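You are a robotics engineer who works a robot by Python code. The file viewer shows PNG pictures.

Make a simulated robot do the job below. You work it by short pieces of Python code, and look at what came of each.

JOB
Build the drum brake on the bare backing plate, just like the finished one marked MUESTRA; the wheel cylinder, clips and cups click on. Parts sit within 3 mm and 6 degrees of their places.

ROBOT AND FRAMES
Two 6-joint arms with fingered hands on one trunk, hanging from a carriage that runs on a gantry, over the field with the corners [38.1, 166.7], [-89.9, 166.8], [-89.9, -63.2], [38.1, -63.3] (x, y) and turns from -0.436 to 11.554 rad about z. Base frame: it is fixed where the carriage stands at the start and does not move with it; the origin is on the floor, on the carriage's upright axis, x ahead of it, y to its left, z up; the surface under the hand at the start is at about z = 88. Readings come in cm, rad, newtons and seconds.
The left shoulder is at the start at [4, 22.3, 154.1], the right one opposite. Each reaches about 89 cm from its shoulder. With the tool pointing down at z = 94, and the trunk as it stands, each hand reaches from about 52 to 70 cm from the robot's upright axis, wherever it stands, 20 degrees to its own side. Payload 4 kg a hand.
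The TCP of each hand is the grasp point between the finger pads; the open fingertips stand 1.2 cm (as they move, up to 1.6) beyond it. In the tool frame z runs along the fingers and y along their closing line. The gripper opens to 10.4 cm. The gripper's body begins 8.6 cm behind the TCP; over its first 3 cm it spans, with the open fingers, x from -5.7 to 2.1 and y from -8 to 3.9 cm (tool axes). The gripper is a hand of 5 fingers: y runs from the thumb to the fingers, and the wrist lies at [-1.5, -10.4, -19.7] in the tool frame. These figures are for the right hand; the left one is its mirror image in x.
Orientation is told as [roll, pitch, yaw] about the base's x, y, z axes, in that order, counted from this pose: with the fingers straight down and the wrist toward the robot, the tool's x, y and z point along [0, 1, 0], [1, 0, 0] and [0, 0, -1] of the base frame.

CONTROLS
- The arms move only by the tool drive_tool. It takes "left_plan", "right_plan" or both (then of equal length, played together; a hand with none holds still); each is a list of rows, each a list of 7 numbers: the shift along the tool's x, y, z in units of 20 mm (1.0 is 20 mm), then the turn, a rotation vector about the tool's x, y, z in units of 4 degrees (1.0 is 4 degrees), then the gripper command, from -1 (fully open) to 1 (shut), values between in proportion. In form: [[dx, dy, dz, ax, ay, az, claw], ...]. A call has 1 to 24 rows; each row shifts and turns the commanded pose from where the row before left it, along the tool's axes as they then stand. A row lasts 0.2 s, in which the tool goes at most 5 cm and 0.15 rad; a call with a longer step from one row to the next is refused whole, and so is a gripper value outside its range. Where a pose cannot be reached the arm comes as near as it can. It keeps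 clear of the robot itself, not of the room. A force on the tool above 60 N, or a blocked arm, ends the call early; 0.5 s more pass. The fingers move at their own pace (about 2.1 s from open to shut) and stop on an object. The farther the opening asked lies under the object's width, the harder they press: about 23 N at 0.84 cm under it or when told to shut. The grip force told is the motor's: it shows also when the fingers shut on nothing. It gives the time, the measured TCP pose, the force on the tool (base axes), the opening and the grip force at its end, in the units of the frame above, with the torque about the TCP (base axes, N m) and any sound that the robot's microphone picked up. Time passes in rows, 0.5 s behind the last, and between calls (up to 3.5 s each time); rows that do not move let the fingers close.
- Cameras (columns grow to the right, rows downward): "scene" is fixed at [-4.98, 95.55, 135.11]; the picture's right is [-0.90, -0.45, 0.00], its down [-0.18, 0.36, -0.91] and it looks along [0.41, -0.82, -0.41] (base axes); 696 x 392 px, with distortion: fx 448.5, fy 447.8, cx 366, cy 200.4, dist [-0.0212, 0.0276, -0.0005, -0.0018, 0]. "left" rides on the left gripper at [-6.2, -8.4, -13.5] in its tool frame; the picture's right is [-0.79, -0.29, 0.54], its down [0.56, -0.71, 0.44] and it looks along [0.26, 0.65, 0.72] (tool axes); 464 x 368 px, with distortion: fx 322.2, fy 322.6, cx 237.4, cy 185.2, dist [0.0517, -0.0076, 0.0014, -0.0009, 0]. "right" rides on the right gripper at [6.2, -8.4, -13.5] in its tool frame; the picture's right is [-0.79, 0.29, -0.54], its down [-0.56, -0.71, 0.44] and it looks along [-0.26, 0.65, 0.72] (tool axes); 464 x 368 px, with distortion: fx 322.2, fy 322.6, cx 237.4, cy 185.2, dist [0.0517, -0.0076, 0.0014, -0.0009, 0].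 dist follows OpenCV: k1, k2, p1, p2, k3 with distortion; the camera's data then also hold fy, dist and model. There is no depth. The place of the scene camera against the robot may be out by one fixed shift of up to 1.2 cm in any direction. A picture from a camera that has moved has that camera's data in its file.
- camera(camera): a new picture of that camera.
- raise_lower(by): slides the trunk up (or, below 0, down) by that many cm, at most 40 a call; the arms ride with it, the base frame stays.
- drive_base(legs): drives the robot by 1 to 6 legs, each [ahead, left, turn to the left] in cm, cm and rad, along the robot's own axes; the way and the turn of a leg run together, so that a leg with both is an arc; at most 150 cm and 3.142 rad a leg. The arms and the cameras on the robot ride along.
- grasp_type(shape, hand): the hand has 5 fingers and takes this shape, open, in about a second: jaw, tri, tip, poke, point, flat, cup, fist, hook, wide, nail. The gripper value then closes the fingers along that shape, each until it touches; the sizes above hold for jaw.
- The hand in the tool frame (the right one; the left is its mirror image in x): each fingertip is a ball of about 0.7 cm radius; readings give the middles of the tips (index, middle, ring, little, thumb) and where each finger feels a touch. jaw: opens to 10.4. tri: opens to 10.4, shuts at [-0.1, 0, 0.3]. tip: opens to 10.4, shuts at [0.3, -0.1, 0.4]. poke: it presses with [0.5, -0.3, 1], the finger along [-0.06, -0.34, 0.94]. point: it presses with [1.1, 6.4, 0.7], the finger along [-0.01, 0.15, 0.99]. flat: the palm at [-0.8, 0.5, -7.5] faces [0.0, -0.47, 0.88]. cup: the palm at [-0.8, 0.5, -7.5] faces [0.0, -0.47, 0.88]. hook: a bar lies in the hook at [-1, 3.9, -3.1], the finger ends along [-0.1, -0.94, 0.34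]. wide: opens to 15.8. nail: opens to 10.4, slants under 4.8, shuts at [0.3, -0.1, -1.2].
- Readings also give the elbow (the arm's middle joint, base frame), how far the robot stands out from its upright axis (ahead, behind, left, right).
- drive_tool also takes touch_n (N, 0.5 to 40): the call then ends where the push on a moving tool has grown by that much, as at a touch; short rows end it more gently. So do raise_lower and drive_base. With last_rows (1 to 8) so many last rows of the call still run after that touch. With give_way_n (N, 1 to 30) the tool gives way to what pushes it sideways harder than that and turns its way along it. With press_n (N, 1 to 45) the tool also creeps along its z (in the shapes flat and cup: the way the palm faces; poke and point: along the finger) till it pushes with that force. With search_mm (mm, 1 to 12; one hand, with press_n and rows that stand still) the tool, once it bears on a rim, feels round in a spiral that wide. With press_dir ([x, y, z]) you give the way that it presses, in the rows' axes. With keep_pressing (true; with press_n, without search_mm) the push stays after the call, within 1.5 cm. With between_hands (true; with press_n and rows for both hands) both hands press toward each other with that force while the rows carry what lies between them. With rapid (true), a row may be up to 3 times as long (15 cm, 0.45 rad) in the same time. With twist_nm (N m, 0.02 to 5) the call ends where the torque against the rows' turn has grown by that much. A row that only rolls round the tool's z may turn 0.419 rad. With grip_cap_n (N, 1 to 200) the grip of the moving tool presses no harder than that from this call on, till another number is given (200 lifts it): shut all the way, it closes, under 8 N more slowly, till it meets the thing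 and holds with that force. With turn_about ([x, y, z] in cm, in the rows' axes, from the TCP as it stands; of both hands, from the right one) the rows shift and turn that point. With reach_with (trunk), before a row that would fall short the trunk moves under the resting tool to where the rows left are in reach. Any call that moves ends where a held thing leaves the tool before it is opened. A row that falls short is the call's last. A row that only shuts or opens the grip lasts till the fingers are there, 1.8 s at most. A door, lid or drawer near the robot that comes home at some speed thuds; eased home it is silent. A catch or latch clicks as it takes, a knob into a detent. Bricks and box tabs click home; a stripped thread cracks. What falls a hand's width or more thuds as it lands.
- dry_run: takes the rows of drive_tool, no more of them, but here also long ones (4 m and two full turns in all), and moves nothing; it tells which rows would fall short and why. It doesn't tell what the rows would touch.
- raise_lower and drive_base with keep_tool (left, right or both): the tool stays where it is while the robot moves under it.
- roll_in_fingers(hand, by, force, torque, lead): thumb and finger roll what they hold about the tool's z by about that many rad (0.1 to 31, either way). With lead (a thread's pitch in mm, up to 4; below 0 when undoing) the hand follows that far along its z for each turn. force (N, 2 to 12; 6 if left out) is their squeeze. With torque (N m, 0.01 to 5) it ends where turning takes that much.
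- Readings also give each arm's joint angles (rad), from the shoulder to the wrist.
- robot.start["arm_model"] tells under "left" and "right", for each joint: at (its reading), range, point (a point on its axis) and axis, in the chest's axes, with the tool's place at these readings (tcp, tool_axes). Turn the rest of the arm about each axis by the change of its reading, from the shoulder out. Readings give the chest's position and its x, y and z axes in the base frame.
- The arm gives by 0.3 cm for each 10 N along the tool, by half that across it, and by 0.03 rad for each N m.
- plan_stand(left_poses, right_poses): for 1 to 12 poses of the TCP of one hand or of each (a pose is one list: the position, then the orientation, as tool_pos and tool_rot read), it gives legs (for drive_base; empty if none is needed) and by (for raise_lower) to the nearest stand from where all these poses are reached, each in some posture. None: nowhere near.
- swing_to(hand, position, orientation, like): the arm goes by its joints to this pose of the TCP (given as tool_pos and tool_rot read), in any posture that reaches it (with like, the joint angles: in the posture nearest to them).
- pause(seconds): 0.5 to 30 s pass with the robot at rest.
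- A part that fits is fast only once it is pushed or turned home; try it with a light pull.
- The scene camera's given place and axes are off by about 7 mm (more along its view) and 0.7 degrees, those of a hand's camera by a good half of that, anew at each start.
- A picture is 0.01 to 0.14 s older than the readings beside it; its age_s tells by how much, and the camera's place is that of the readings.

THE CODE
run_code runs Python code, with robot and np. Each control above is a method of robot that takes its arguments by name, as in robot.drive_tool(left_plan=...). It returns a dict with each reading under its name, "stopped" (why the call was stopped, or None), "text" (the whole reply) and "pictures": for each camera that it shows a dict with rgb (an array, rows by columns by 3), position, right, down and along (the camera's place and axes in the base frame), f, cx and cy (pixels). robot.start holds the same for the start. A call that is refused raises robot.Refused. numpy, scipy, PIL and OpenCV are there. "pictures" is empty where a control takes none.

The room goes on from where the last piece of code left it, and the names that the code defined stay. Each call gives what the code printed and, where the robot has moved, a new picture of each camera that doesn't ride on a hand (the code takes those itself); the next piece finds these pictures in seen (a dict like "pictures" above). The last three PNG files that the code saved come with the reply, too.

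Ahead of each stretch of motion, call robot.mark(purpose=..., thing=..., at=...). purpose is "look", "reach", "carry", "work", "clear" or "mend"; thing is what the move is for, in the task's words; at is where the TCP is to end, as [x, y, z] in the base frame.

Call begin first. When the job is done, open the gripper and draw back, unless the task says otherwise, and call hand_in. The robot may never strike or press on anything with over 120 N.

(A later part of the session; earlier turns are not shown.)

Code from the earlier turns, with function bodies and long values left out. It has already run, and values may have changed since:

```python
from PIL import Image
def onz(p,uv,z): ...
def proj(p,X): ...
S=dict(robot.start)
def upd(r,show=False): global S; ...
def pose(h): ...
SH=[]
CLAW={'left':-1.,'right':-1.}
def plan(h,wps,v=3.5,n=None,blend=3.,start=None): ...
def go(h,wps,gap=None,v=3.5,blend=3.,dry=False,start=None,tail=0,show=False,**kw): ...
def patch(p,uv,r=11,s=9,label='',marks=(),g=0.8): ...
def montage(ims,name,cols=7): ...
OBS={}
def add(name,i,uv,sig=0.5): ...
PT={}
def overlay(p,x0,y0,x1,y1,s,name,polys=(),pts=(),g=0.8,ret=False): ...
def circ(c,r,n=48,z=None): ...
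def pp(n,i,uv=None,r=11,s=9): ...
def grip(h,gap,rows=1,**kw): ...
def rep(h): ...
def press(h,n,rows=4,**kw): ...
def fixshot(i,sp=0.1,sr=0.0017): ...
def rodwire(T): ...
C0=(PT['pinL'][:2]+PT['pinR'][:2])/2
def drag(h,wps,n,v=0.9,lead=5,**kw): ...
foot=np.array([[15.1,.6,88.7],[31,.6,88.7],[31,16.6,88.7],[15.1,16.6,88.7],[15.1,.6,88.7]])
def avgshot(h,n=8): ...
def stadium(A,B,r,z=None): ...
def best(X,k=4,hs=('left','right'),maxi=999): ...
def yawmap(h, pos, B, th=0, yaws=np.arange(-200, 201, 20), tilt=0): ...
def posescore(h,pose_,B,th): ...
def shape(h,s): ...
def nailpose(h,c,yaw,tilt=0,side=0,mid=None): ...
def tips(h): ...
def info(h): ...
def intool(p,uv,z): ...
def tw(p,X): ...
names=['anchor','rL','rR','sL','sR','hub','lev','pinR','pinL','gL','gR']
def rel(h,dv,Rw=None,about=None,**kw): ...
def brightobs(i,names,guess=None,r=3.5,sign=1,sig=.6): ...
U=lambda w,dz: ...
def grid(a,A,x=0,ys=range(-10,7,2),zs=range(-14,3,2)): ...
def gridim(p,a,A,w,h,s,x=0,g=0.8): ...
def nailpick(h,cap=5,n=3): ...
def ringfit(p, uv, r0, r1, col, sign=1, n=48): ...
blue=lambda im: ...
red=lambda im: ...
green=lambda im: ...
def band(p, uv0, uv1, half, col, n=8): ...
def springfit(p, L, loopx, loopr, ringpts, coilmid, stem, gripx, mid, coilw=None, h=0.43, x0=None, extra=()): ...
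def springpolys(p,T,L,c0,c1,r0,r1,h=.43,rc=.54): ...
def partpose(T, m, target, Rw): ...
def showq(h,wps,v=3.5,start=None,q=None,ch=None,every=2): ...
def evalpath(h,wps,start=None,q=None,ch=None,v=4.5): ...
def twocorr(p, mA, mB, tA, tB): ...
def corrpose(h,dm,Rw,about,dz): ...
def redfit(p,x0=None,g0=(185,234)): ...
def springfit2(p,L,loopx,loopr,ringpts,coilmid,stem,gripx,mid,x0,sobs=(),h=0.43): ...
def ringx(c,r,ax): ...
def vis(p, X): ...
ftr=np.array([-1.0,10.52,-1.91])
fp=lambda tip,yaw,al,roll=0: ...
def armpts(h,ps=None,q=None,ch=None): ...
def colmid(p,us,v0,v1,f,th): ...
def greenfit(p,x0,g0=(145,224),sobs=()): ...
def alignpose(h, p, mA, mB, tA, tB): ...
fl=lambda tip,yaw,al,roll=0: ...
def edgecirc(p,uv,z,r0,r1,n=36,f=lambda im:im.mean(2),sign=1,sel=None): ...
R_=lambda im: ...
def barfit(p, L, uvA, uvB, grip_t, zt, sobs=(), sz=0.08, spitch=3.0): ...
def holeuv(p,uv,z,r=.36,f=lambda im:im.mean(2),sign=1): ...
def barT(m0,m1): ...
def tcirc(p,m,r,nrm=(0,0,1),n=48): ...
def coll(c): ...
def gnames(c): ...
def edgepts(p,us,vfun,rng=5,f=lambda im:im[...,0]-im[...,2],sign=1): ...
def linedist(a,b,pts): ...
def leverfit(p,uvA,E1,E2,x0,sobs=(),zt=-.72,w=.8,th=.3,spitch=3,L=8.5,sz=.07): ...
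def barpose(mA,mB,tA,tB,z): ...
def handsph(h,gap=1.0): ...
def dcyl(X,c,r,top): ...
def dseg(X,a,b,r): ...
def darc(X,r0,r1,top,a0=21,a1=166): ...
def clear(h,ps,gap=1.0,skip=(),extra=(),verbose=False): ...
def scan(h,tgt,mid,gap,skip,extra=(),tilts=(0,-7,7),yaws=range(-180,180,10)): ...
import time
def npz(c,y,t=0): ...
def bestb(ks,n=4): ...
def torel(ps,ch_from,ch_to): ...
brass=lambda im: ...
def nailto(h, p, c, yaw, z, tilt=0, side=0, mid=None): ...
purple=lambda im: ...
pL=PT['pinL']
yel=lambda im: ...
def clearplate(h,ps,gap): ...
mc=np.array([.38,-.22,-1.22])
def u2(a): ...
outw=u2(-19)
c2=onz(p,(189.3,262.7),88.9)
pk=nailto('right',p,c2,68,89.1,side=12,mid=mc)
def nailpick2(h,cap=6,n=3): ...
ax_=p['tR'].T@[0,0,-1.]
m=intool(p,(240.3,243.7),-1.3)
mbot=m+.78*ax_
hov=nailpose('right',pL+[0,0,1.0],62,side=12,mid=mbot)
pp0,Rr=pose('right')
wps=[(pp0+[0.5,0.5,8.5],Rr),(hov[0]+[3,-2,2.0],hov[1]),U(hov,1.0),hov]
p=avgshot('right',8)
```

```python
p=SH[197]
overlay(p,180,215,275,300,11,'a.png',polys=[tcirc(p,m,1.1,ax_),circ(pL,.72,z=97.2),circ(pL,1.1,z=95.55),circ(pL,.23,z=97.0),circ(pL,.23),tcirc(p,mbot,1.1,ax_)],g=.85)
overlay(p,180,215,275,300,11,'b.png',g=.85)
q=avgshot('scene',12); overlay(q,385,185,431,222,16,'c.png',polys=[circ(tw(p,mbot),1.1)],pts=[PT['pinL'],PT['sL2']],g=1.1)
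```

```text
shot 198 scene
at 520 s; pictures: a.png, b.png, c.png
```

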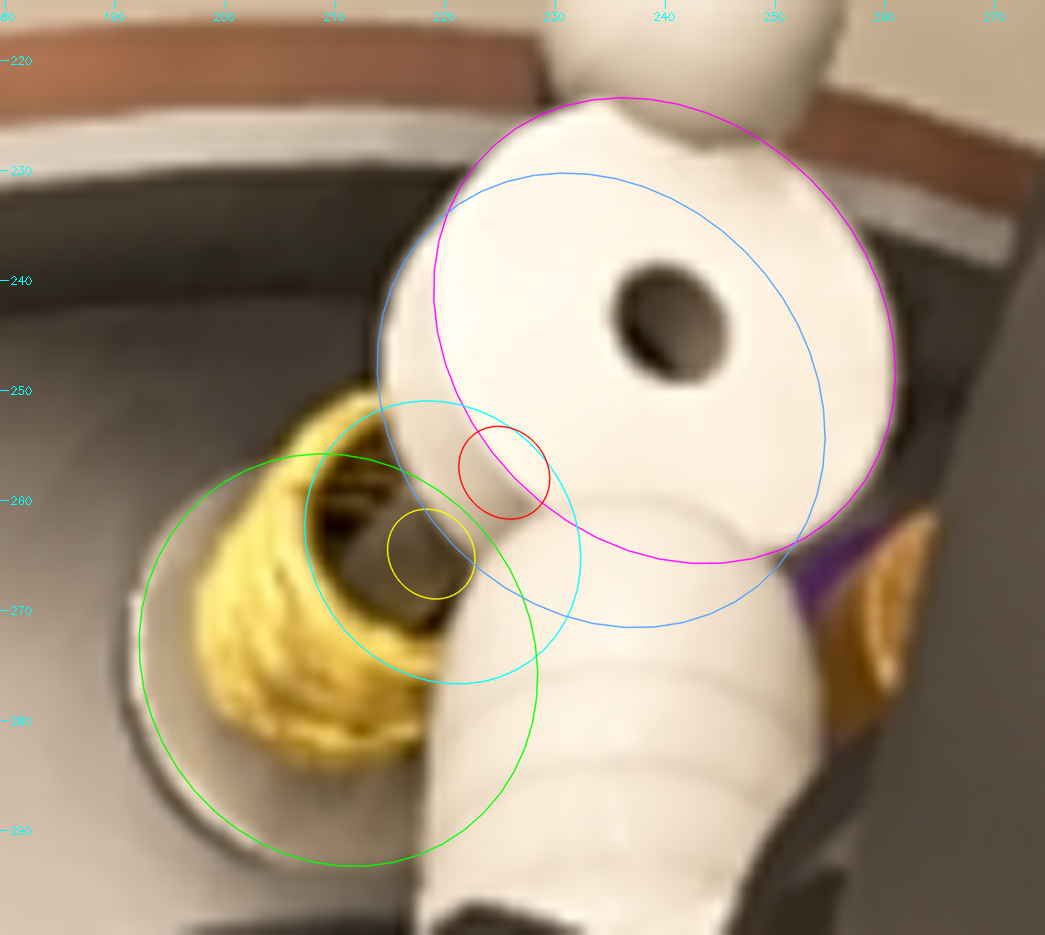

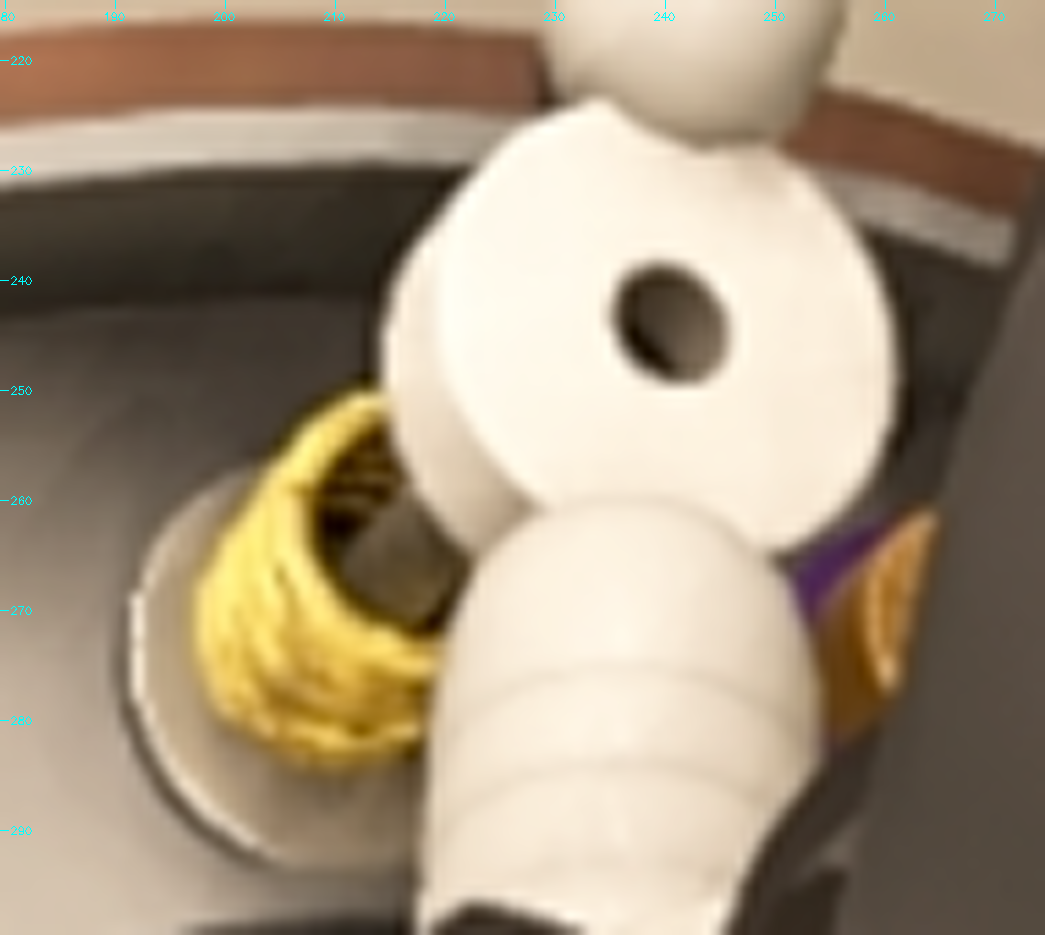

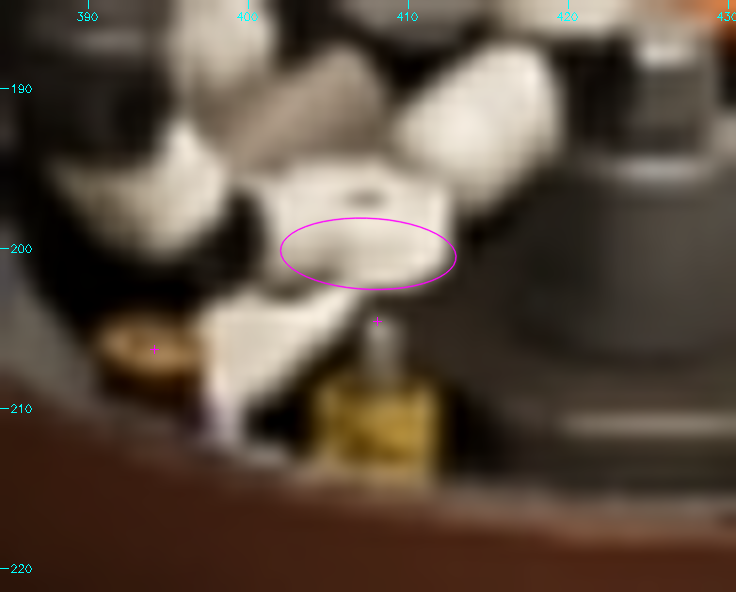

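```python
add('pinLw',197,(209.2,274.7),.6); fixshot(197,sp=.15); hb=tw(p,mbot); print(hb)
dv=np.r_[pL[:2],98.3]-hb+[-0.03,-0.01,0]; print(dv)
r=rel('right',dv,v=.6); info('right')
p=avgshot('right',8); i=len(SH)-1
overlay(p,180,215,275,300,10,'a.png',polys=[tcirc(p,m,1.1,ax_),circ(pL,.72,z=97.2),circ(pL,1.1,z=95.55),circ(pL,.23,z=97.0),circ(pL,.23),tcirc(p,mbot,.28,ax_)],g=.85)
q=avgshot('scene',12); overlay(q,385,185,431,222,16,'c.png',pts=[PT['pinL'],PT['sL2'],tw(p,m)],g=1.1)
print(tw(p,mbot))
```

```text
DP [0.06 0.02 0.07] [ 0. -0. -0.] [ 0.1 -0.1]
[23.26991455 18.55007544 99.06408823]
[-0.25381523 -0.0485451  -0.76408823]
right pos [23.13, 18.64, 97.68] rot [0.212, 0.001, 1.083] F [-0.1, -0.5, 0.5] T [-0.03, 0.01, 0.0] gap 1.61 grip 3.2 t 521.1
{'right_touch': [[0.61, 0.83, -1.19], None, None, None, [0.19, -1.35, -1.25]], "right joints allow a turn about the tool's z of": [0.698, -1.745]}
idx [23.38 19.97 99.01] thumb [22.52 16.79 98.96] tool [0.67, 1.29, -1.22] [-0.05, -1.92, -1.32]
touch [[23.21, 19.54, 98.97], None, None, None, [22.57, 17.41, 98.94]]
shot 199 right
shot 200 scene
[22.85423058 18.42140602 98.37228256]
at 521 s; pictures: scene, a.png, c.png
```

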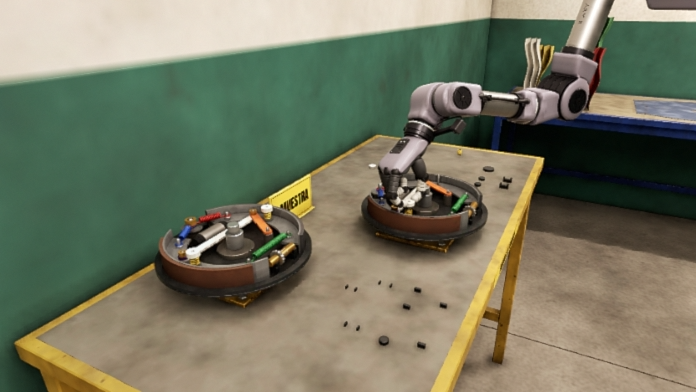

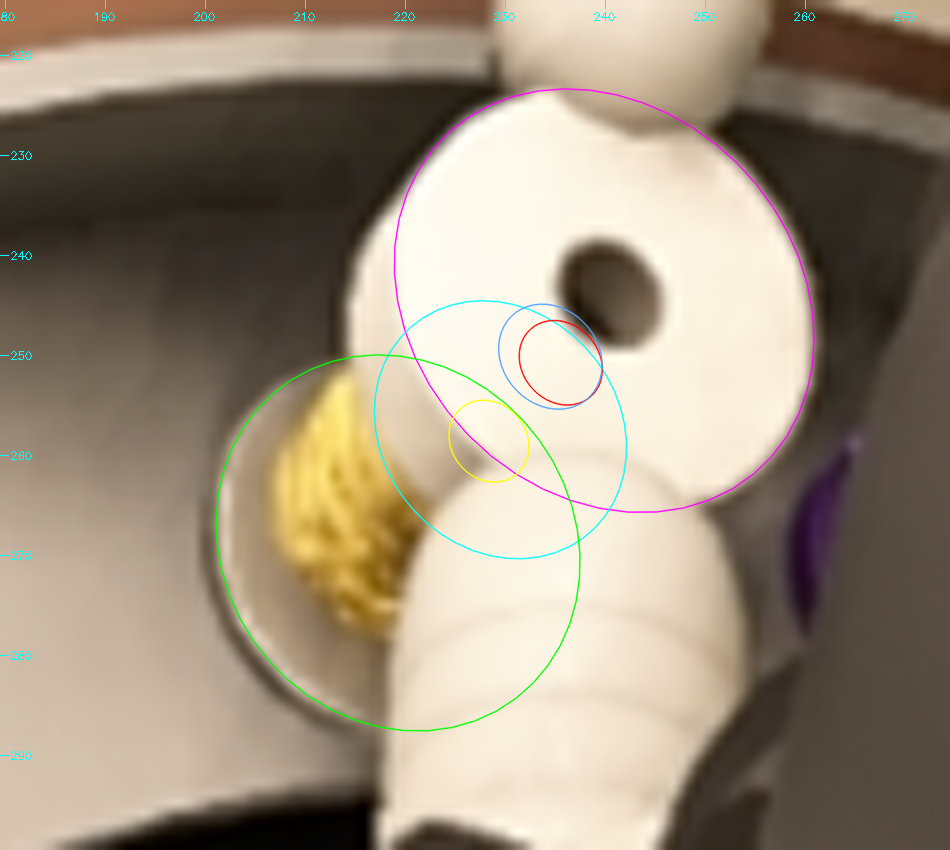

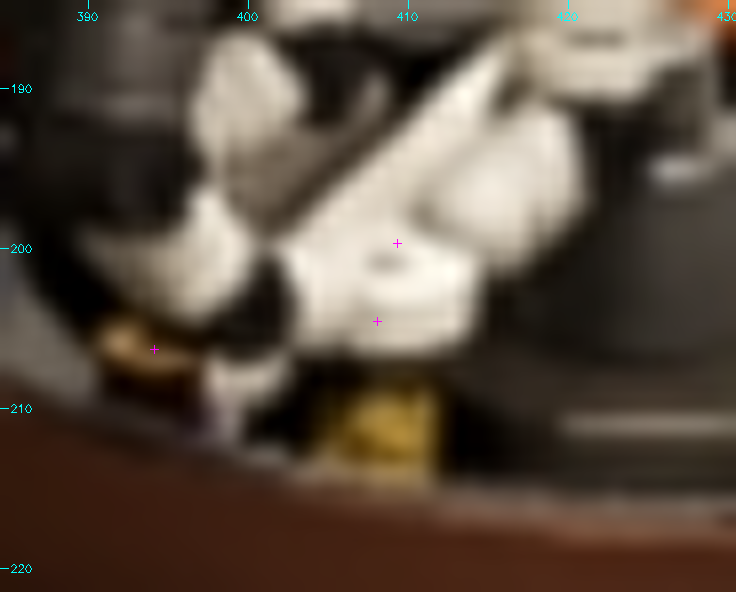

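```python
robot.mark(purpose="work", thing="cup", at=[23.3,18.7,96.6])
dv=np.array([0.06,0.01,0]); pp0,Rr=pose('right')
r=go('right',[(pp0+dv+[0,0,-.03],Rr),(pp0+dv+[0,0,-.75],Rr)],v=0.25,blend=.05,touch_n=2.5); info('right')
p=avgshot('right',8); i=len(SH)-1
overlay(p,180,215,275,300,10,'a.png',polys=[tcirc(p,m,1.1,ax_),circ(pL,1.1,z=95.55),circ(pL,.23)],g=.85)
q=avgshot('scene',12); overlay(q,385,185,431,222,16,'c.png',pts=[PT['pinL'],PT['sL2'],tw(p,m)],g=1.1)
print(tw(p,mbot))
```

```text
right pos [23.35, 18.75, 96.82] rot [0.212, 0.001, 1.083] F [0.5, 0.9, 0.3] T [0.0, 0.02, 0.01] gap 1.61 grip 3.7 t 522.4
{'right_touch': [[0.6, 0.77, -1.28], None, None, None, [0.13, -1.32, -1.24]], "right joints allow a turn about the tool's z of": [0.698, -1.571]}
idx [23.6  20.08 98.15] thumb [22.74 16.9  98.1 ] tool [0.67, 1.29, -1.22] [-0.05, -1.92, -1.32]
touch [[23.43, 19.58, 98.2], None, None, None, [22.85, 17.52, 98.06]]
shot 201 right
shot 202 scene
[22.95362397 18.47286328 97.56149854]
at 522 s; pictures: scene, a.png, c.png
```

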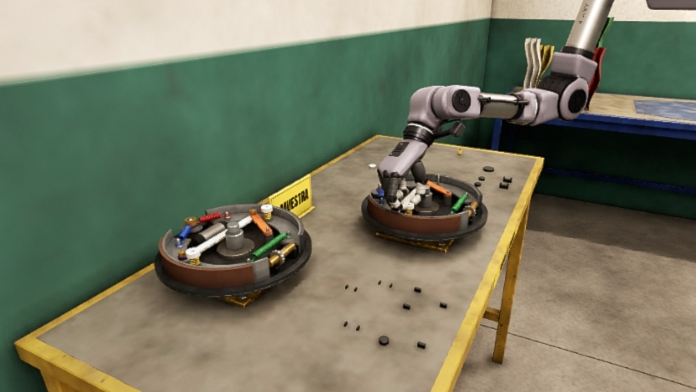

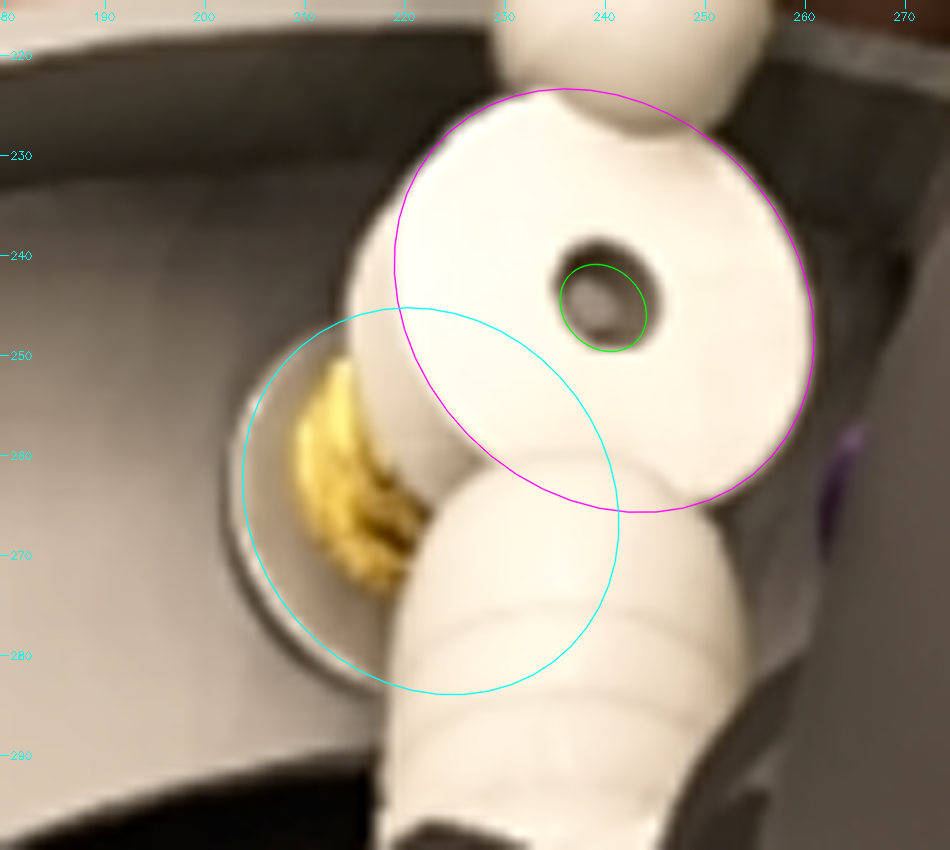

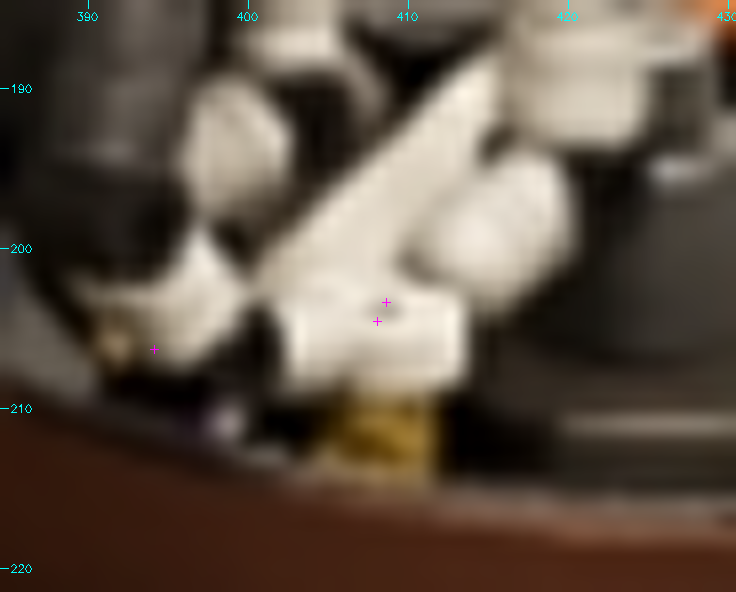

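```python
pd=(pose('right')[1].T@[0,0,-1.]).tolist()
r=press('right',4,rows=6,grip_cap_n=18,press_dir=pd); print(r.get('heard')); info('right')
p=avgshot('right',6); i=len(SH)-1
overlay(p,195,210,275,290,8,'a.png',polys=[tcirc(p,m,1.1,ax_)],g=.85)
```

```text
right pos [23.28, 18.6, 96.73] rot [0.212, -0.001, 1.083] F [-1.0, 0.1, 2.9] T [0.04, -0.01, 0.04] gap 1.48 grip 18.3 t 523.8
{'left_mean force': [-0.07, -0.2, 0.15], 'right_mean force': [-1.21, -0.68, 3.09], 'right_touch': [[0.33, 0.78, -0.8], None, None, None, [0.25, -1.47, -0.95]], "right joints allow a turn about the tool's z of": [0.698, -1.571], 'heard': 'snap'}
snap
right pos [23.28, 18.6, 96.73] rot [0.212, -0.001, 1.083] F [-1.0, 0.1, 2.9] T [0.04, -0.01, 0.04] gap 1.48 grip 18.3 t 523.8
{'left_mean force': [-0.07, -0.2, 0.15], 'right_mean force': [-1.21, -0.68, 3.09], 'right_touch': [[0.33, 0.78, -0.8], None, None, None, [0.25, -1.47, -0.95]], "right joints allow a turn about the tool's z of": [0.698, -1.571], 'heard': 'snap'}
idx [23.47 19.85 98.07] thumb [22.67 16.75 98.01] tool [0.69, 1.2, -1.22] [-0.05, -1.92, -1.32]
touch [[23.51, 19.36, 97.58], None, None, None, [22.55, 17.32, 97.71]]
shot 203 right
at 524 s; pictures: scene, a.png
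```

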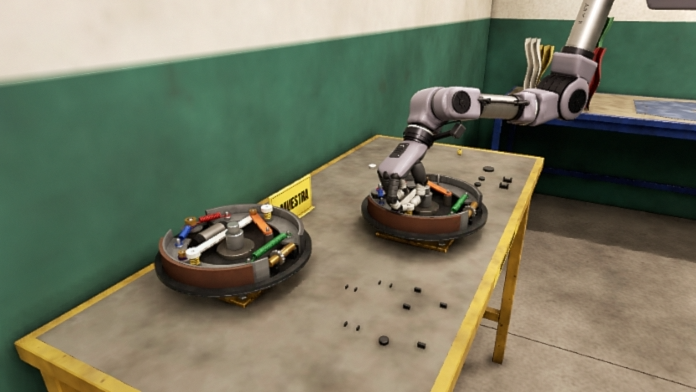

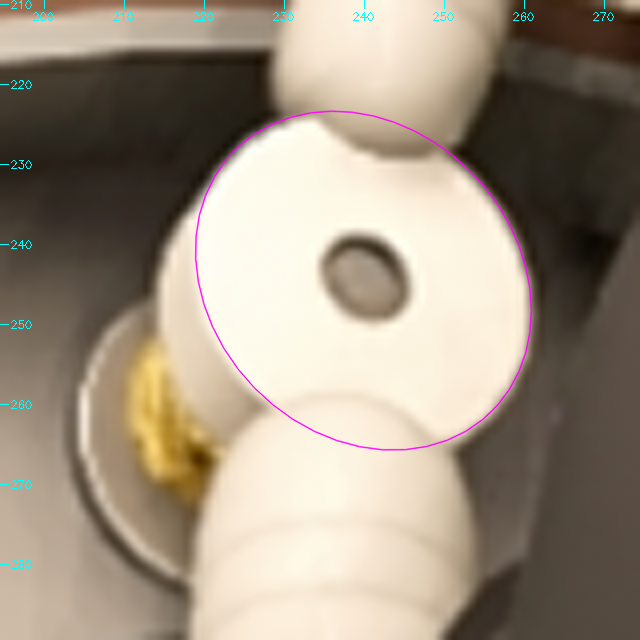

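```python
r=rel('right',[0,0,.48],v=.25,tail=2); info('right'); print(r.get('right_mean force'))
p=avgshot('right',4); overlay(p,195,210,275,290,8,'a.png',polys=[tcirc(p,m,1.1,ax_)],g=.85)
```

```text
right pos [23.27, 18.56, 96.91] rot [0.212, 0.001, 1.083] F [0.5, 1.2, -4.8] T [0.01, -0.02, -0.01] gap 1.33 grip 18.1 t 524.9
{'left_mean force': [-0.24, -0.29, 0.17], 'right_mean force': [0.43, 0.43, -4.75], 'right_touch': [[0.42, 0.74, -0.79], None, None, None, [0.13, -1.27, -0.95]], "right joints allow a turn about the tool's z of": [0.698, -1.571]}
idx [23.48 19.84 98.09] thumb [22.7  16.8  98.25] tool [0.66, 1.23, -1.07] [-0.03, -1.82, -1.38]
touch [[23.4, 19.33, 97.77], None, None, None, [22.74, 17.4, 97.87]]
[0.43, 0.43, -4.75]
shot 204 right
at 525 s; pictures: scene, a.png
```

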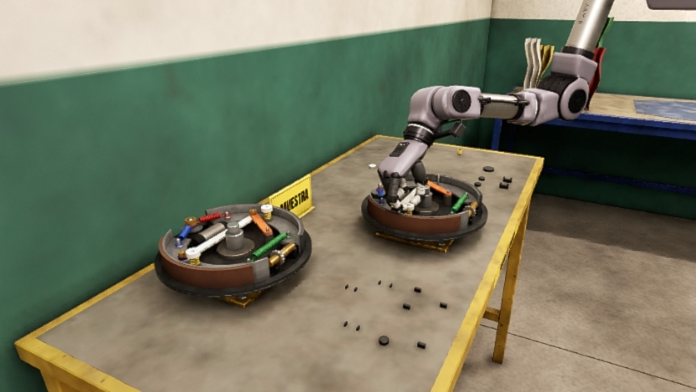

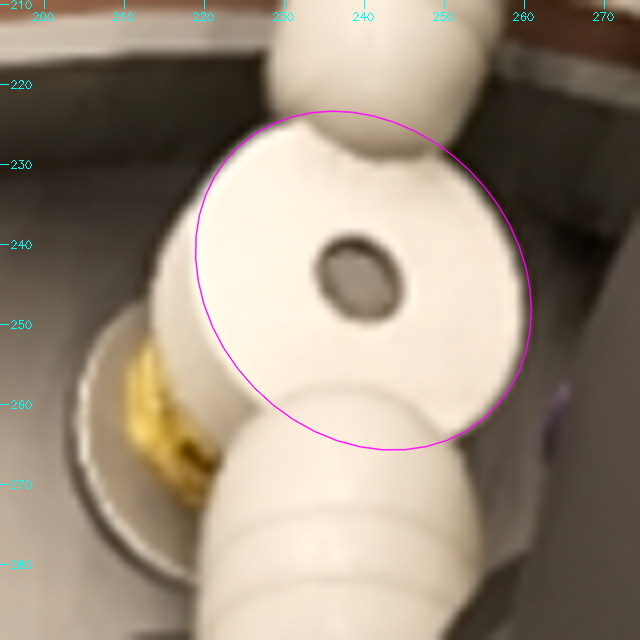

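```python
robot.mark(purpose="clear", thing="cup", at=[24,10,103])
grip('right',2.5)
pp0,Rr=pose('right')
r=go('right',[(pp0+[0,0,2.6],Rr),(pp0+[1.0,-5.0,6],Rr)],v=2.2,blend=2); rep('right')
p=avgshot('right',6); i=len(SH)-1; q=avgshot('scene',12)
overlay(p,0,0,464,368,2,'a.png',polys=[circ(pL,1.1)])
overlay(q,385,185,431,222,16,'c.png',pts=[PT['pinL']],g=1.0)
print([ (k,list(OBS[k].keys())) for k in OBS if 'clip' in k.lower()], [PT[k] for k in PT if 'clip' in k.lower()])
print(onz(SH[154],(200,134),88.6))
yA=79; tipA=np.array([20.87,-2.3,90.0])
st=fp(tipA-u2(yA)*8+[0,0,1.0],yA,12)
mid_=fp(np.array([21,-8,104.]),yA-5,22)
w,q_,dq=evalpath('right',[mid_,fp(tipA-u2(yA)*9+[0,0,6],yA,15),st,fp(tipA,yA,10)]); print(w,q_,dq, mid_[0],st[0])
showq('right',[mid_,fp(tipA-u2(yA)*9+[0,0,6],yA,15),st,fp(tipA,yA,10)])
print(armpts('right',fp(tipA,yA,10),q_)[0])
```

```text
right pos [24.35, 13.71, 103.22] rot [0.21, 0.001, 1.083] F [-0.5, 0.9, -0.3] T [0.0, -0.01, 0.0] gap 2.5 grip 0.1 t 529.0
{"right joints allow a turn about the tool's z of": [1.047, -1.745]}
shot 205 right
shot 206 scene
[('clipS1', [1, 3, 4, 'S', 25, 29, 30, 32, 33, 40]), ('clipS2', [6, 'S', 48, 68]), ('m_clipR', [0, 'S', 17]), ('m_clipL', [0, 'S']), ('clipA', [25, 6])] [array([ 43.63049535, -19.48907182,  88.81090053]), array([  8.33319206, -12.8813349 ,  88.74076511]), array([51.23084746, 32.59072536, 96.84157925]), array([51.26366093, 51.00273438, 96.85177293]), array([20.89660302, -2.28433491, 89.05071265])]
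[20.54653037 -2.92864025 88.6       ]
-1 [-1.10752343  1.00634651  0.          2.08187132 -0.36259279 -0.19213393  1.07643355] 0.6869611348147667 [ 17.20994903 -17.58952321 101.00082375] [ 16.53280474 -19.37209224  86.26428518]
0 [ 24.2  12.9 103.2] [12. -0. 62.] [ 0.09  0.14  0.    1.84  0.38 -1.3  -0.03] 0.0 0.54
2 [ 23.    8.  102.8] [10. -1. 64.] [-0.07  0.23  0.    1.98  0.44 -1.25 -0.02] 0.0 0.53
4 [ 21.5   1.4 102.3] [ 7. -3. 67.] [-0.3   0.4   0.    2.13  0.51 -1.1   0.02] 0.0 0.38
6 [ 20.   -5.2 101.9] [ 5. -4. 69.] [-0.58  0.63  0.    2.22  0.52 -0.83  0.12] 0.0 0.29
8 [ 18.5 -11.8 101.4] [ 2. -5. 72.] [-0.92  0.87  0.    2.22  0.26 -0.44  0.43] 0.0 0.23
10 [ 17.2 -17.6  99.9] [ 0. -7. 74.] [-1.14  0.96  0.    1.99 -0.56 -0.06  1.19] 0.103 0.01
12 [ 16.5 -19.9  93.8] [  0. -11.  78.] [-0.99  0.71  0.    1.75 -0.47  0.21  0.87] 0.0 0.16
14 [ 16.5 -19.4  87.5] [ -0. -15.  79.] [-0.78  0.53  0.    1.43 -0.61  0.46  0.83] 0.0 0.37
16 [ 17.6 -14.1  85.4] [  0. -17.  79.] [-0.61  0.44  0.    1.31 -0.78  0.49  0.92] 0.0 0.54
18 [ 18.1 -11.4  84.9] [  0. -18.  79.] [-0.54  0.41  0.    1.27 -0.85  0.5   0.97] 0.0 0.61
[[-11.2 -18.7 149.1]
 [ -5.5 -22.9 149.1]
 [  0.8 -44.4 122.8]
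 [  6.  -39.1 115.7]
 [ 16.5 -27.4 100.5]
 [ 17.4 -23.   97.3]]
at 529 s; pictures: scene, a.png, c.png
```

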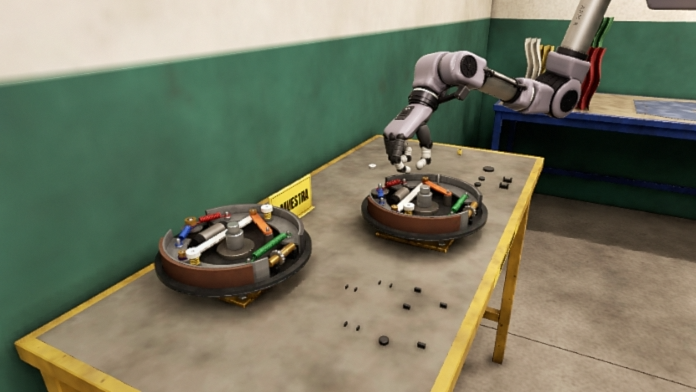

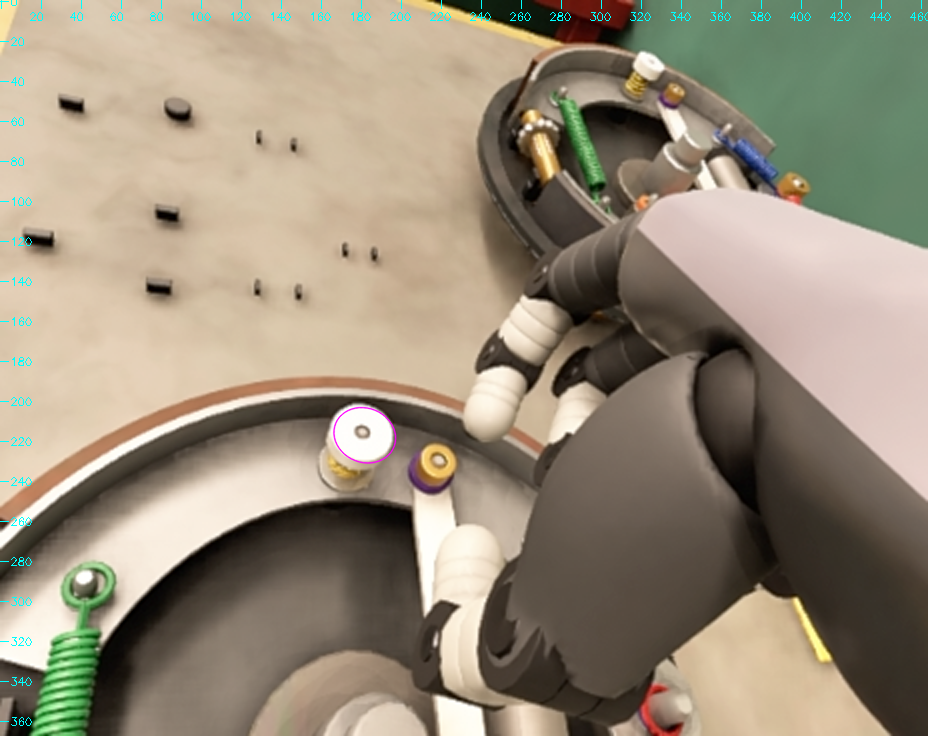

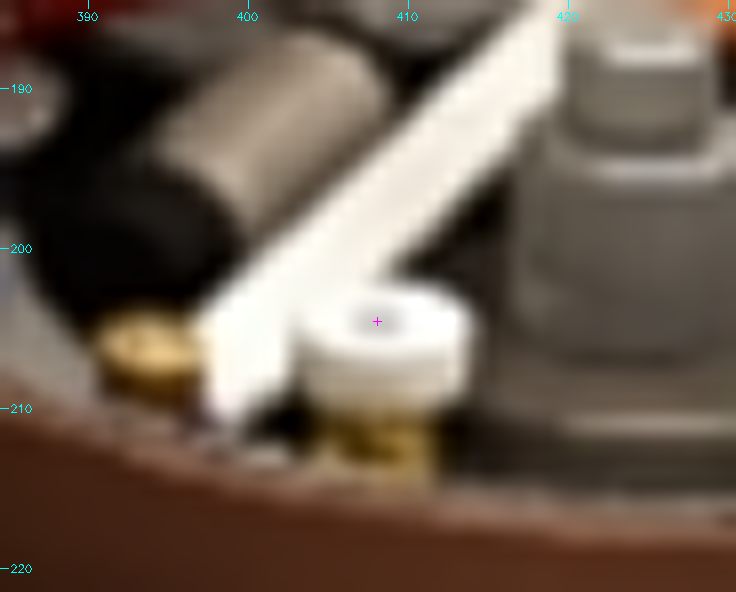

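```python
rng=np.random.default_rng(1); t0=time.time(); cand=[]
pp0,Rr=pose('right'); 
while time.time()-t0<45:
    x1=np.array([rng.uniform(12,34),rng.uniform(-16,2),rng.uniform(102,106),rng.uniform(40,120),rng.uniform(15,45),rng.uniform(-20,20)])
    x2=np.array([rng.uniform(13,28),rng.uniform(-16,-10),rng.uniform(94,100),rng.uniform(60,110),rng.uniform(10,35),rng.uniform(-12,12)])
    wp=[fp(x1[:3],*x1[3:]),fp(x2[:3],*x2[3:]),st]
    w,q_,dq=evalpath('right',wp)
    if w>0:
        L=len(plan('right',wp,4.)); cand.append((round(float(w),2),L,round(float(dq),2),x1.round(0),x2.round(0),q_.round(2)))
cand.sort(key=lambda c:-c[0]+.01*c[1]); print(len(cand))
for c_ in cand[:10]: print(c_)
```

```text
70
(0.28, 17, 0.41, array([ 23.,  -2., 103., 102.,  31., -14.]), array([ 27., -14.,  96., 102.,  13.,   6.]), array([-0.77,  0.76,  0.  ,  1.64,  2.42, -0.3 , -1.94]))
(0.28, 17, 0.53, array([ 25.,   0., 104., 106.,  40.,  -5.]), array([ 18., -10.,  96.,  99.,  14.,  -0.]), array([-0.77,  0.76,  0.  ,  1.64,  2.42, -0.3 , -1.94]))
(0.28, 17, 0.36, array([ 27.,  -0., 102., 101.,  24.,  -3.]), array([ 27., -14.,  95., 102.,  15.,   3.]), array([-0.77,  0.76,  0.  ,  1.64,  2.42, -0.3 , -1.94]))
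(0.27, 18, 0.43, array([ 12.,  -4., 103., 116.,  21.,  -7.]), array([ 28., -13., 100.,  99.,  13.,  -7.]), array([-0.77,  0.76,  0.  ,  1.64,  2.42, -0.3 , -1.94]))
(0.27, 19, 0.33, array([ 28.,  -6., 104., 113.,  41., -11.]), array([ 15., -11.,  95.,  98.,  18.,  -3.]), array([-0.77,  0.76,  0.  ,  1.64,  2.42, -0.3 , -1.94]))
(0.25, 17, 0.95, array([ 33.,   1., 103.,  97.,  30.,  19.]), array([ 22., -14.,  94.,  96.,  10.,   4.]), array([-0.77,  0.76,  0.  ,  1.64,  2.42, -0.3 , -1.94]))
(0.23, 18, 0.4, array([ 31.,   2., 104.,  90.,  18.,  20.]), array([ 26., -14.,  94.,  99.,  35.,  -8.]), array([-0.77,  0.76,  0.  ,  1.64,  2.42, -0.3 , -1.94]))
(0.21, 16, 0.32, array([ 19.,  -2., 105., 114.,  27., -16.]), array([ 16., -13.,  95.,  95.,  18.,  -1.]), array([-0.77,  0.76,  0.  ,  1.64,  2.42, -0.3 , -1.94]))
(0.24, 20, 0.32, array([ 24.,  -2., 104., 114.,  38.,   2.]), array([ 14., -13.,  94., 108.,  11.,  -7.]), array([-0.77,  0.76,  0.  ,  1.64,  2.42, -0.3 , -1.94]))
(0.21, 18, 0.29, array([ 28.,  -4., 102., 119.,  24.,  10.]), array([ 27., -11.,  97.,  87.,  14.,  -3.]), array([-0.77,  0.76,  0.  ,  1.64,  2.42, -0.3 , -1.94]))
at 529 s; pictures: none, as the robot has not moved
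```

```python
for yA in (96,102,108):
    tipA=np.array([20.89,-2.29,90.0])
    st=fp(tipA-u2(yA)*7.5+[0,0,0.8],yA,12)
    wp=[fp([25,-1,104],yA,30,-3),fp(tipA-u2(yA)*9.5+[0,0,6.5],yA,17),st]
    w,q_,dq=evalpath('right',wp); w2,q2,dq2=evalpath('right',[fp(tipA,yA,10),fp(tipA-u2(88)*9-[0,0,.5],yA,14)],start=st,q=q_)
    print(yA,round(w,2),round(dq,2),q_.round(2),round(w2,2),q2.round(2))
yA=102; st=fp(tipA-u2(yA)*7.5+[0,0,0.8],yA,12); wp=[fp([25,-1,104],yA,30,-3),fp(tipA-u2(yA)*9.5+[0,0,6.5],yA,17),st]
for ps in plan('right',wp,3.5): 
    tp_=ps[0]+ps[1]@ftr; print(tp_.round(1),round(np.hypot(*(tp_[:2]-C0[:2])),1),'cam',(ps[0]+ps[1]@[6.2,-8.4,-13.5]).round(1),'thumb',(ps[0]+ps[1]@[4.78,5.15,-4.5]).round(1))
w,q_,dq=evalpath('right',wp); print(armpts('right',st,q_)[0])
```

```text
96 0.13 0.89 [-0.57  0.81  0.    1.42  2.22 -0.68 -1.88] 0.55 [-0.6   0.8   0.    1.43  2.2  -0.66 -1.89]
102 0.25 0.48 [-0.47  0.81  0.    1.33  2.15 -0.83 -1.89] 0.62 [-0.53  0.8   0.    1.36  2.14 -0.79 -1.9 ]
108 0.41 0.35 [-0.36  0.8   0.    1.22  2.07 -0.99 -1.92] 0.7 [-0.45  0.8   0.    1.29  2.07 -0.92 -1.93]
[ 30.3  21.7 104.9] 14.8 cam [ 17.7   6.8 117.7] thumb [ 23.3  19.2 108.6]
[ 30.   20.  104.8] 13.1 cam [ 18.    4.5 117.6] thumb [ 23.1  17.1 108.5]
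[ 29.3  17.3 104.8] 10.6 cam [ 18.5   0.9 117.4] thumb [ 22.7  13.8 108.3]
[ 28.6  14.2 104.7] 7.8 cam [ 19.1  -3.  117.2] thumb [ 22.2  10.2 108.1]
[ 27.9  11.1 104.6] 5.3 cam [ 19.8  -6.8 117.1] thumb [ 21.8   6.5 107.9]
[ 27.1   7.9 104.5] 4.1 cam [ 20.5 -10.7 116.9] thumb [ 21.4   2.7 107.7]
[ 26.3   4.6 104.3] 5.3 cam [ 21.2 -14.5 116.8] thumb [ 21.1  -1.1 107.5]
[ 25.5   1.1 104.1] 8.0 cam [ 21.9 -18.2 116.6] thumb [ 20.8  -4.9 107.2]
[ 24.8  -1.9 103.2] 10.9 cam [ 22.1 -21.7 115.3] thumb [ 20.4  -8.3 106.1]
[ 24.3  -4.5 101.5] 13.4 cam [ 21.7 -24.9 112.5] thumb [ 19.9 -11.1 104. ]
[23.8 -7.1 99.7] 15.9 cam [ 21.1 -28.1 109.5] thumb [ 19.3 -13.8 101.8]
[23.2 -9.7 97.8] 18.5 cam [ 20.5 -31.2 106.5] thumb [ 18.8 -16.4  99.6]
[ 22.8 -10.9  95.6] 19.8 cam [ 20.1 -32.9 103.2] thumb [ 18.4 -17.8  97.1]
[ 22.6 -10.4  93.1] 19.2 cam [ 20.  -32.6  99.8] thumb [ 18.2 -17.3  94.4]
[22.5 -9.9 91.5] 18.7 cam [ 19.9 -32.2  97.7] thumb [ 18.1 -16.8  92.6]
[22.4 -9.6 90.8] 18.4 cam [ 19.9 -32.   96.7] thumb [ 18.  -16.6  91.8]
[[-11.2 -18.7 149.1]
 [ -5.5 -22.9 149.1]
 [  9.9 -44.1 126.6]
 [ 16.7 -41.4 119.3]
 [ 28.1 -34.  102.1]
 [ 27.2 -29.7  98.8]]
at 529 s; pictures: none, as the robot has not moved
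```

```python
yA=108; st=fp(tipA-u2(yA)*7.5+[0,0,0.8],yA,12); wp=[fp([25.5,-1,104],yA,30,-3),fp(tipA-u2(yA)*9.5+[0,0,6.5],yA,17),st]
robot.mark(purpose="reach", thing="anchor clip", at=list(map(float,fp(tipA,yA,10)[0])))
shape('right','flat')
r=go('right',wp,v=3.2); info('right'); print(S['right_fingertips'],tips('right'))
p=avgshot('right',8); i=len(SH)-1
cA=PT['clipA']
overlay(p,0,0,464,368,2,'a.png',polys=[circ(cA,.95),circ(cA,.95,z=88.07),foot,circ([28.1,5.35,88.95],1.1)],g=.6)
print(p['rp']-p['tp'],proj(p,cA))
```

```text
right pos [25.14, -18.96, 86.28] rot [0.0, -0.277, 1.884] F [0.0, 0.2, -0.1] T [0.01, -0.02, 0.01] gap 0.0 grip 0.2 t 534.0
{"right joints allow a turn about the tool's z of": [0.698, -1.745]}
idx [ 21.08 -11.26  91.21] thumb [ 20.   -16.15  92.38] tool [1.49, 9.6, -2.4] [4.02, 5.76, -4.7]
[[1.49, 9.6, -2.4], [-0.96, 10.59, -1.92], [-3.42, 9.4, -1.85], [-5.9, 7.54, -3.61], [4.02, 5.76, -4.7]] [[ 21.08 -11.26  91.21]
 [ 23.08  -9.47  91.02]
 [ 25.76  -9.79  90.63]
 [ 28.82 -11.18  91.81]
 [ 20.   -16.15  92.38]]
shot 207 right
[-0.01987282 -0.08549438 -0.04262031] [286.09445592 106.77997841]
at 534 s; pictures: scene, a.png
```

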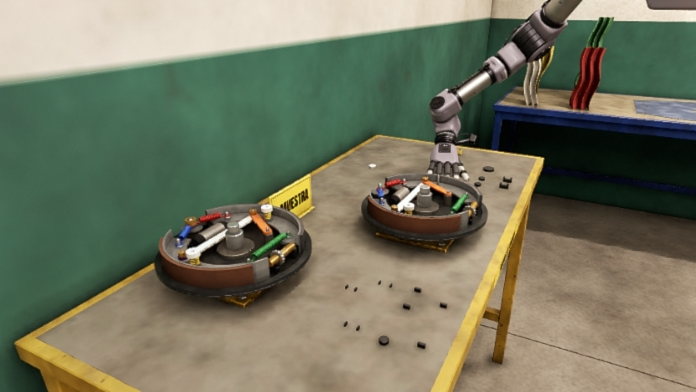

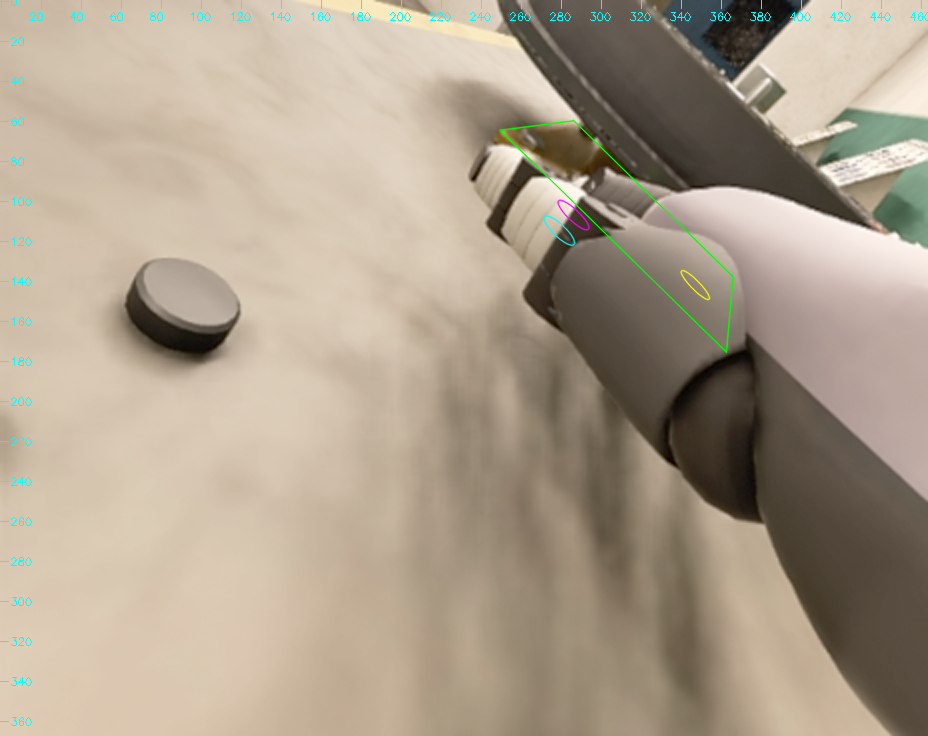

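```python
ims=[]
for k in (6,25,154):
    pk_=SH[k]; u=proj(pk_,cA-[0,0,.5]); x0=int(np.clip(u[0]-20,0,424)); y0=int(np.clip(u[1]-20,0,328))
    ims.append(overlay(pk_,x0,y0,x0+40,y0+40,10,'',polys=[circ(cA,.95),circ(cA,.95,z=88.07),circ(cA,.53)],g=.6,ret=True))
Image.fromarray(np.hstack(ims)).save('a.png')
print(SH[6]['position'],SH[25]['position'])
```

```text
[  8.60300941 -27.87224672 119.35810135] [ 46.5340001  -45.39874626 112.52328091]
at 534 s; pictures: a.png
```

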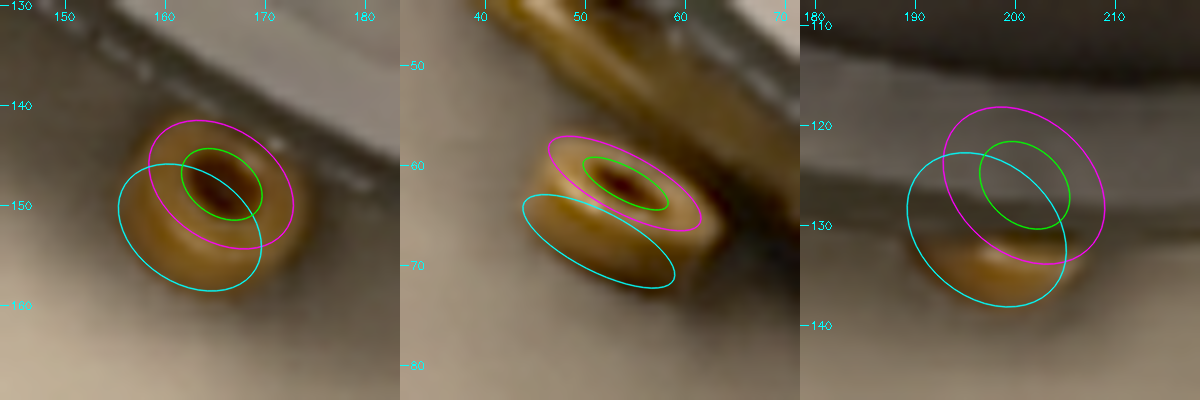

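```python
tipA=np.array([20.9,-2.28,90.05]); 
r=go('right',[fp(tipA-u2(yA)*4,yA,10),fp(tipA,yA,10)],v=1.2,touch_n=2.5); info('right'); print(tips('right')[1])
if not r.get('stopped'):
    pd=(pose('right')[1].T@[0,0,-1.]).tolist()
    r=press('right',2.5,rows=6,press_dir=pd); info('right'); print(tips('right'))
```

```text
right pos [22.79, -11.52, 84.91] rot [-0.003, -0.312, 1.885] F [0.3, -0.4, 0.6] T [-0.02, -0.02, -0.03] gap 0.0 grip 0.1 t 537.7
{"right joints allow a turn about the tool's z of": [0.698, -1.745]}
idx [18.77 -3.99 90.14] thumb [17.7  -8.92 91.14] tool [1.49, 9.6, -2.4] [4.02, 5.76, -4.7]
[20.77 -2.2  89.99]
right pos [22.87, -11.52, 84.48] rot [-0.003, -0.312, 1.885] F [-0.6, -0.1, 0.3] T [0.0, -0.02, 0.0] gap 0.0 grip 0.1 t 539.2
{'left_mean force': [0.03, 0.0, 0.04], 'right_mean force': [-0.18, 0.11, -0.13], "right joints allow a turn about the tool's z of": [0.698, -1.745]}
right pos [22.87, -11.52, 84.48] rot [-0.003, -0.312, 1.885] F [-0.6, -0.1, 0.3] T [0.0, -0.02, 0.0] gap 0.0 grip 0.1 t 539.2
{'left_mean force': [0.03, 0.0, 0.04], 'right_mean force': [-0.18, 0.11, -0.13], "right joints allow a turn about the tool's z of": [0.698, -1.745]}
idx [18.85 -3.99 89.71] thumb [17.78 -8.92 90.71] tool [1.49, 9.6, -2.4] [4.02, 5.76, -4.7]
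[[18.85 -3.99 89.71]
 [21.02 -2.23 89.64]
 [23.53 -2.5  89.14]
 [26.6  -3.93 90.25]
 [17.78 -8.92 90.71]]
at 539 s; pictures: scene
```

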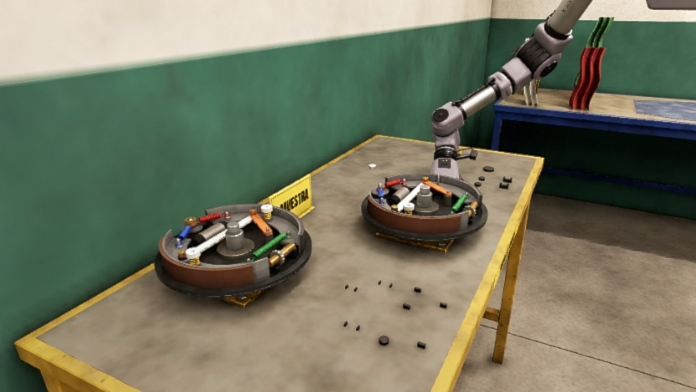

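```python
r=press('right',3,rows=6,press_dir=pd); info('right'); print(tips('right'))
```

```text
right pos [22.87, -11.47, 84.16] rot [-0.001, -0.315, 1.884] F [-0.2, -0.1, 0.7] T [0.16, 0.04, 0.02] gap 0.0 grip 0.1 t 540.7
{'left_mean force': [0.08, -0.1, -0.01], 'right_mean force': [0.35, -0.34, 0.72], 'right_touch': [None, [-0.75, 10.82, -1.59], None, None, None], "right joints allow a turn about the tool's z of": [0.698, -1.745]}
right pos [22.87, -11.47, 84.16] rot [-0.001, -0.315, 1.884] F [-0.2, -0.1, 0.7] T [0.16, 0.04, 0.02] gap 0.0 grip 0.1 t 540.7
{'left_mean force': [0.08, -0.1, -0.01], 'right_mean force': [0.35, -0.34, 0.72], 'right_touch': [None, [-0.75, 10.82, -1.59], None, None, None], "right joints allow a turn about the tool's z of": [0.698, -1.745]}
idx [18.87 -3.95 89.41] thumb [17.8  -8.88 90.41] tool [1.49, 9.6, -2.4] [4.02, 5.76, -4.7]
touch [None, [20.56, -1.92, 89.02], None, None, None]
[[18.87 -3.95 89.41]
 [20.92 -2.07 89.45]
 [23.55 -2.46 88.83]
 [26.62 -3.9  89.93]
 [17.8  -8.88 90.41]]
at 541 s; pictures: scene
```

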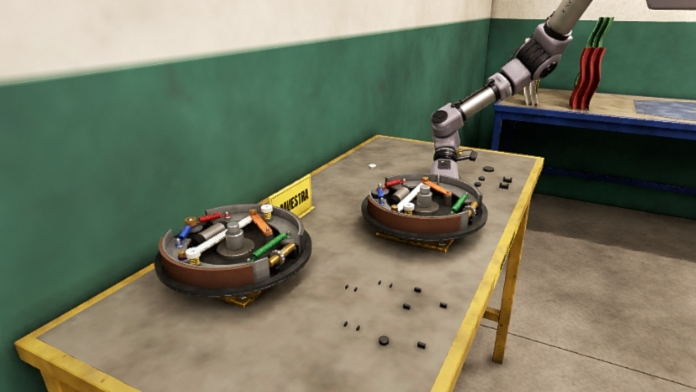

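```python
robot.mark(purpose="work", thing="anchor clip", at=[23.5,-20.5,85])
pp0,Rr=pose('right'); t0_=pp0+Rr@ftr; print(t0_)
wp=[fp(t0_+[0.1,-1.5,0],yA,11,4),fp(t0_+[0.6,-9.0,0],yA,16,5)]
r=drag('right',wp,2.5,v=0.75,lead=2); info('right'); print(tips('right'))
p=avgshot('right',6); overlay(p,0,0,464,368,2,'a.png',polys=[circ(cA,.95),circ(np.r_[tips('right')[1][:2],89.05],1.05)],g=.6)
```

```text
[20.92013898 -2.20996075 89.23624025]
right pos [23.82, -20.81, 85.0] rot [-0.09, -0.221, 1.901] F [0.3, 1.4, 4.0] T [0.28, 0.1, -0.06] gap 0.0 grip 0.1 t 544.7
{'right_touch': [None, [-0.9, 10.32, -1.67], None, None, None], "right joints allow a turn about the tool's z of": [0.698, -1.92]}
right pos [23.82, -20.81, 85.0] rot [-0.09, -0.221, 1.901] F [0.3, 1.4, 4.0] T [0.28, 0.1, -0.06] gap 0.0 grip 0.1 t 544.7
{'right_touch': [None, [-0.9, 10.32, -1.67], None, None, None], "right joints allow a turn about the tool's z of": [0.698, -1.92]}
idx [ 19.34 -12.97  89.31] thumb [ 18.12 -17.82  90.48] tool [1.49, 9.6, -2.4] [4.02, 5.76, -4.7]
touch [None, [21.39, -11.4, 88.96], None, None, None]
[[ 19.34 -12.97  89.31]
 [ 21.35 -11.18  89.27]
 [ 24.06 -11.53  89.16]
 [ 26.98 -12.91  90.68]
 [ 18.12 -17.82  90.48]]
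shot 208 right
at 545 s; pictures: scene, a.png
```

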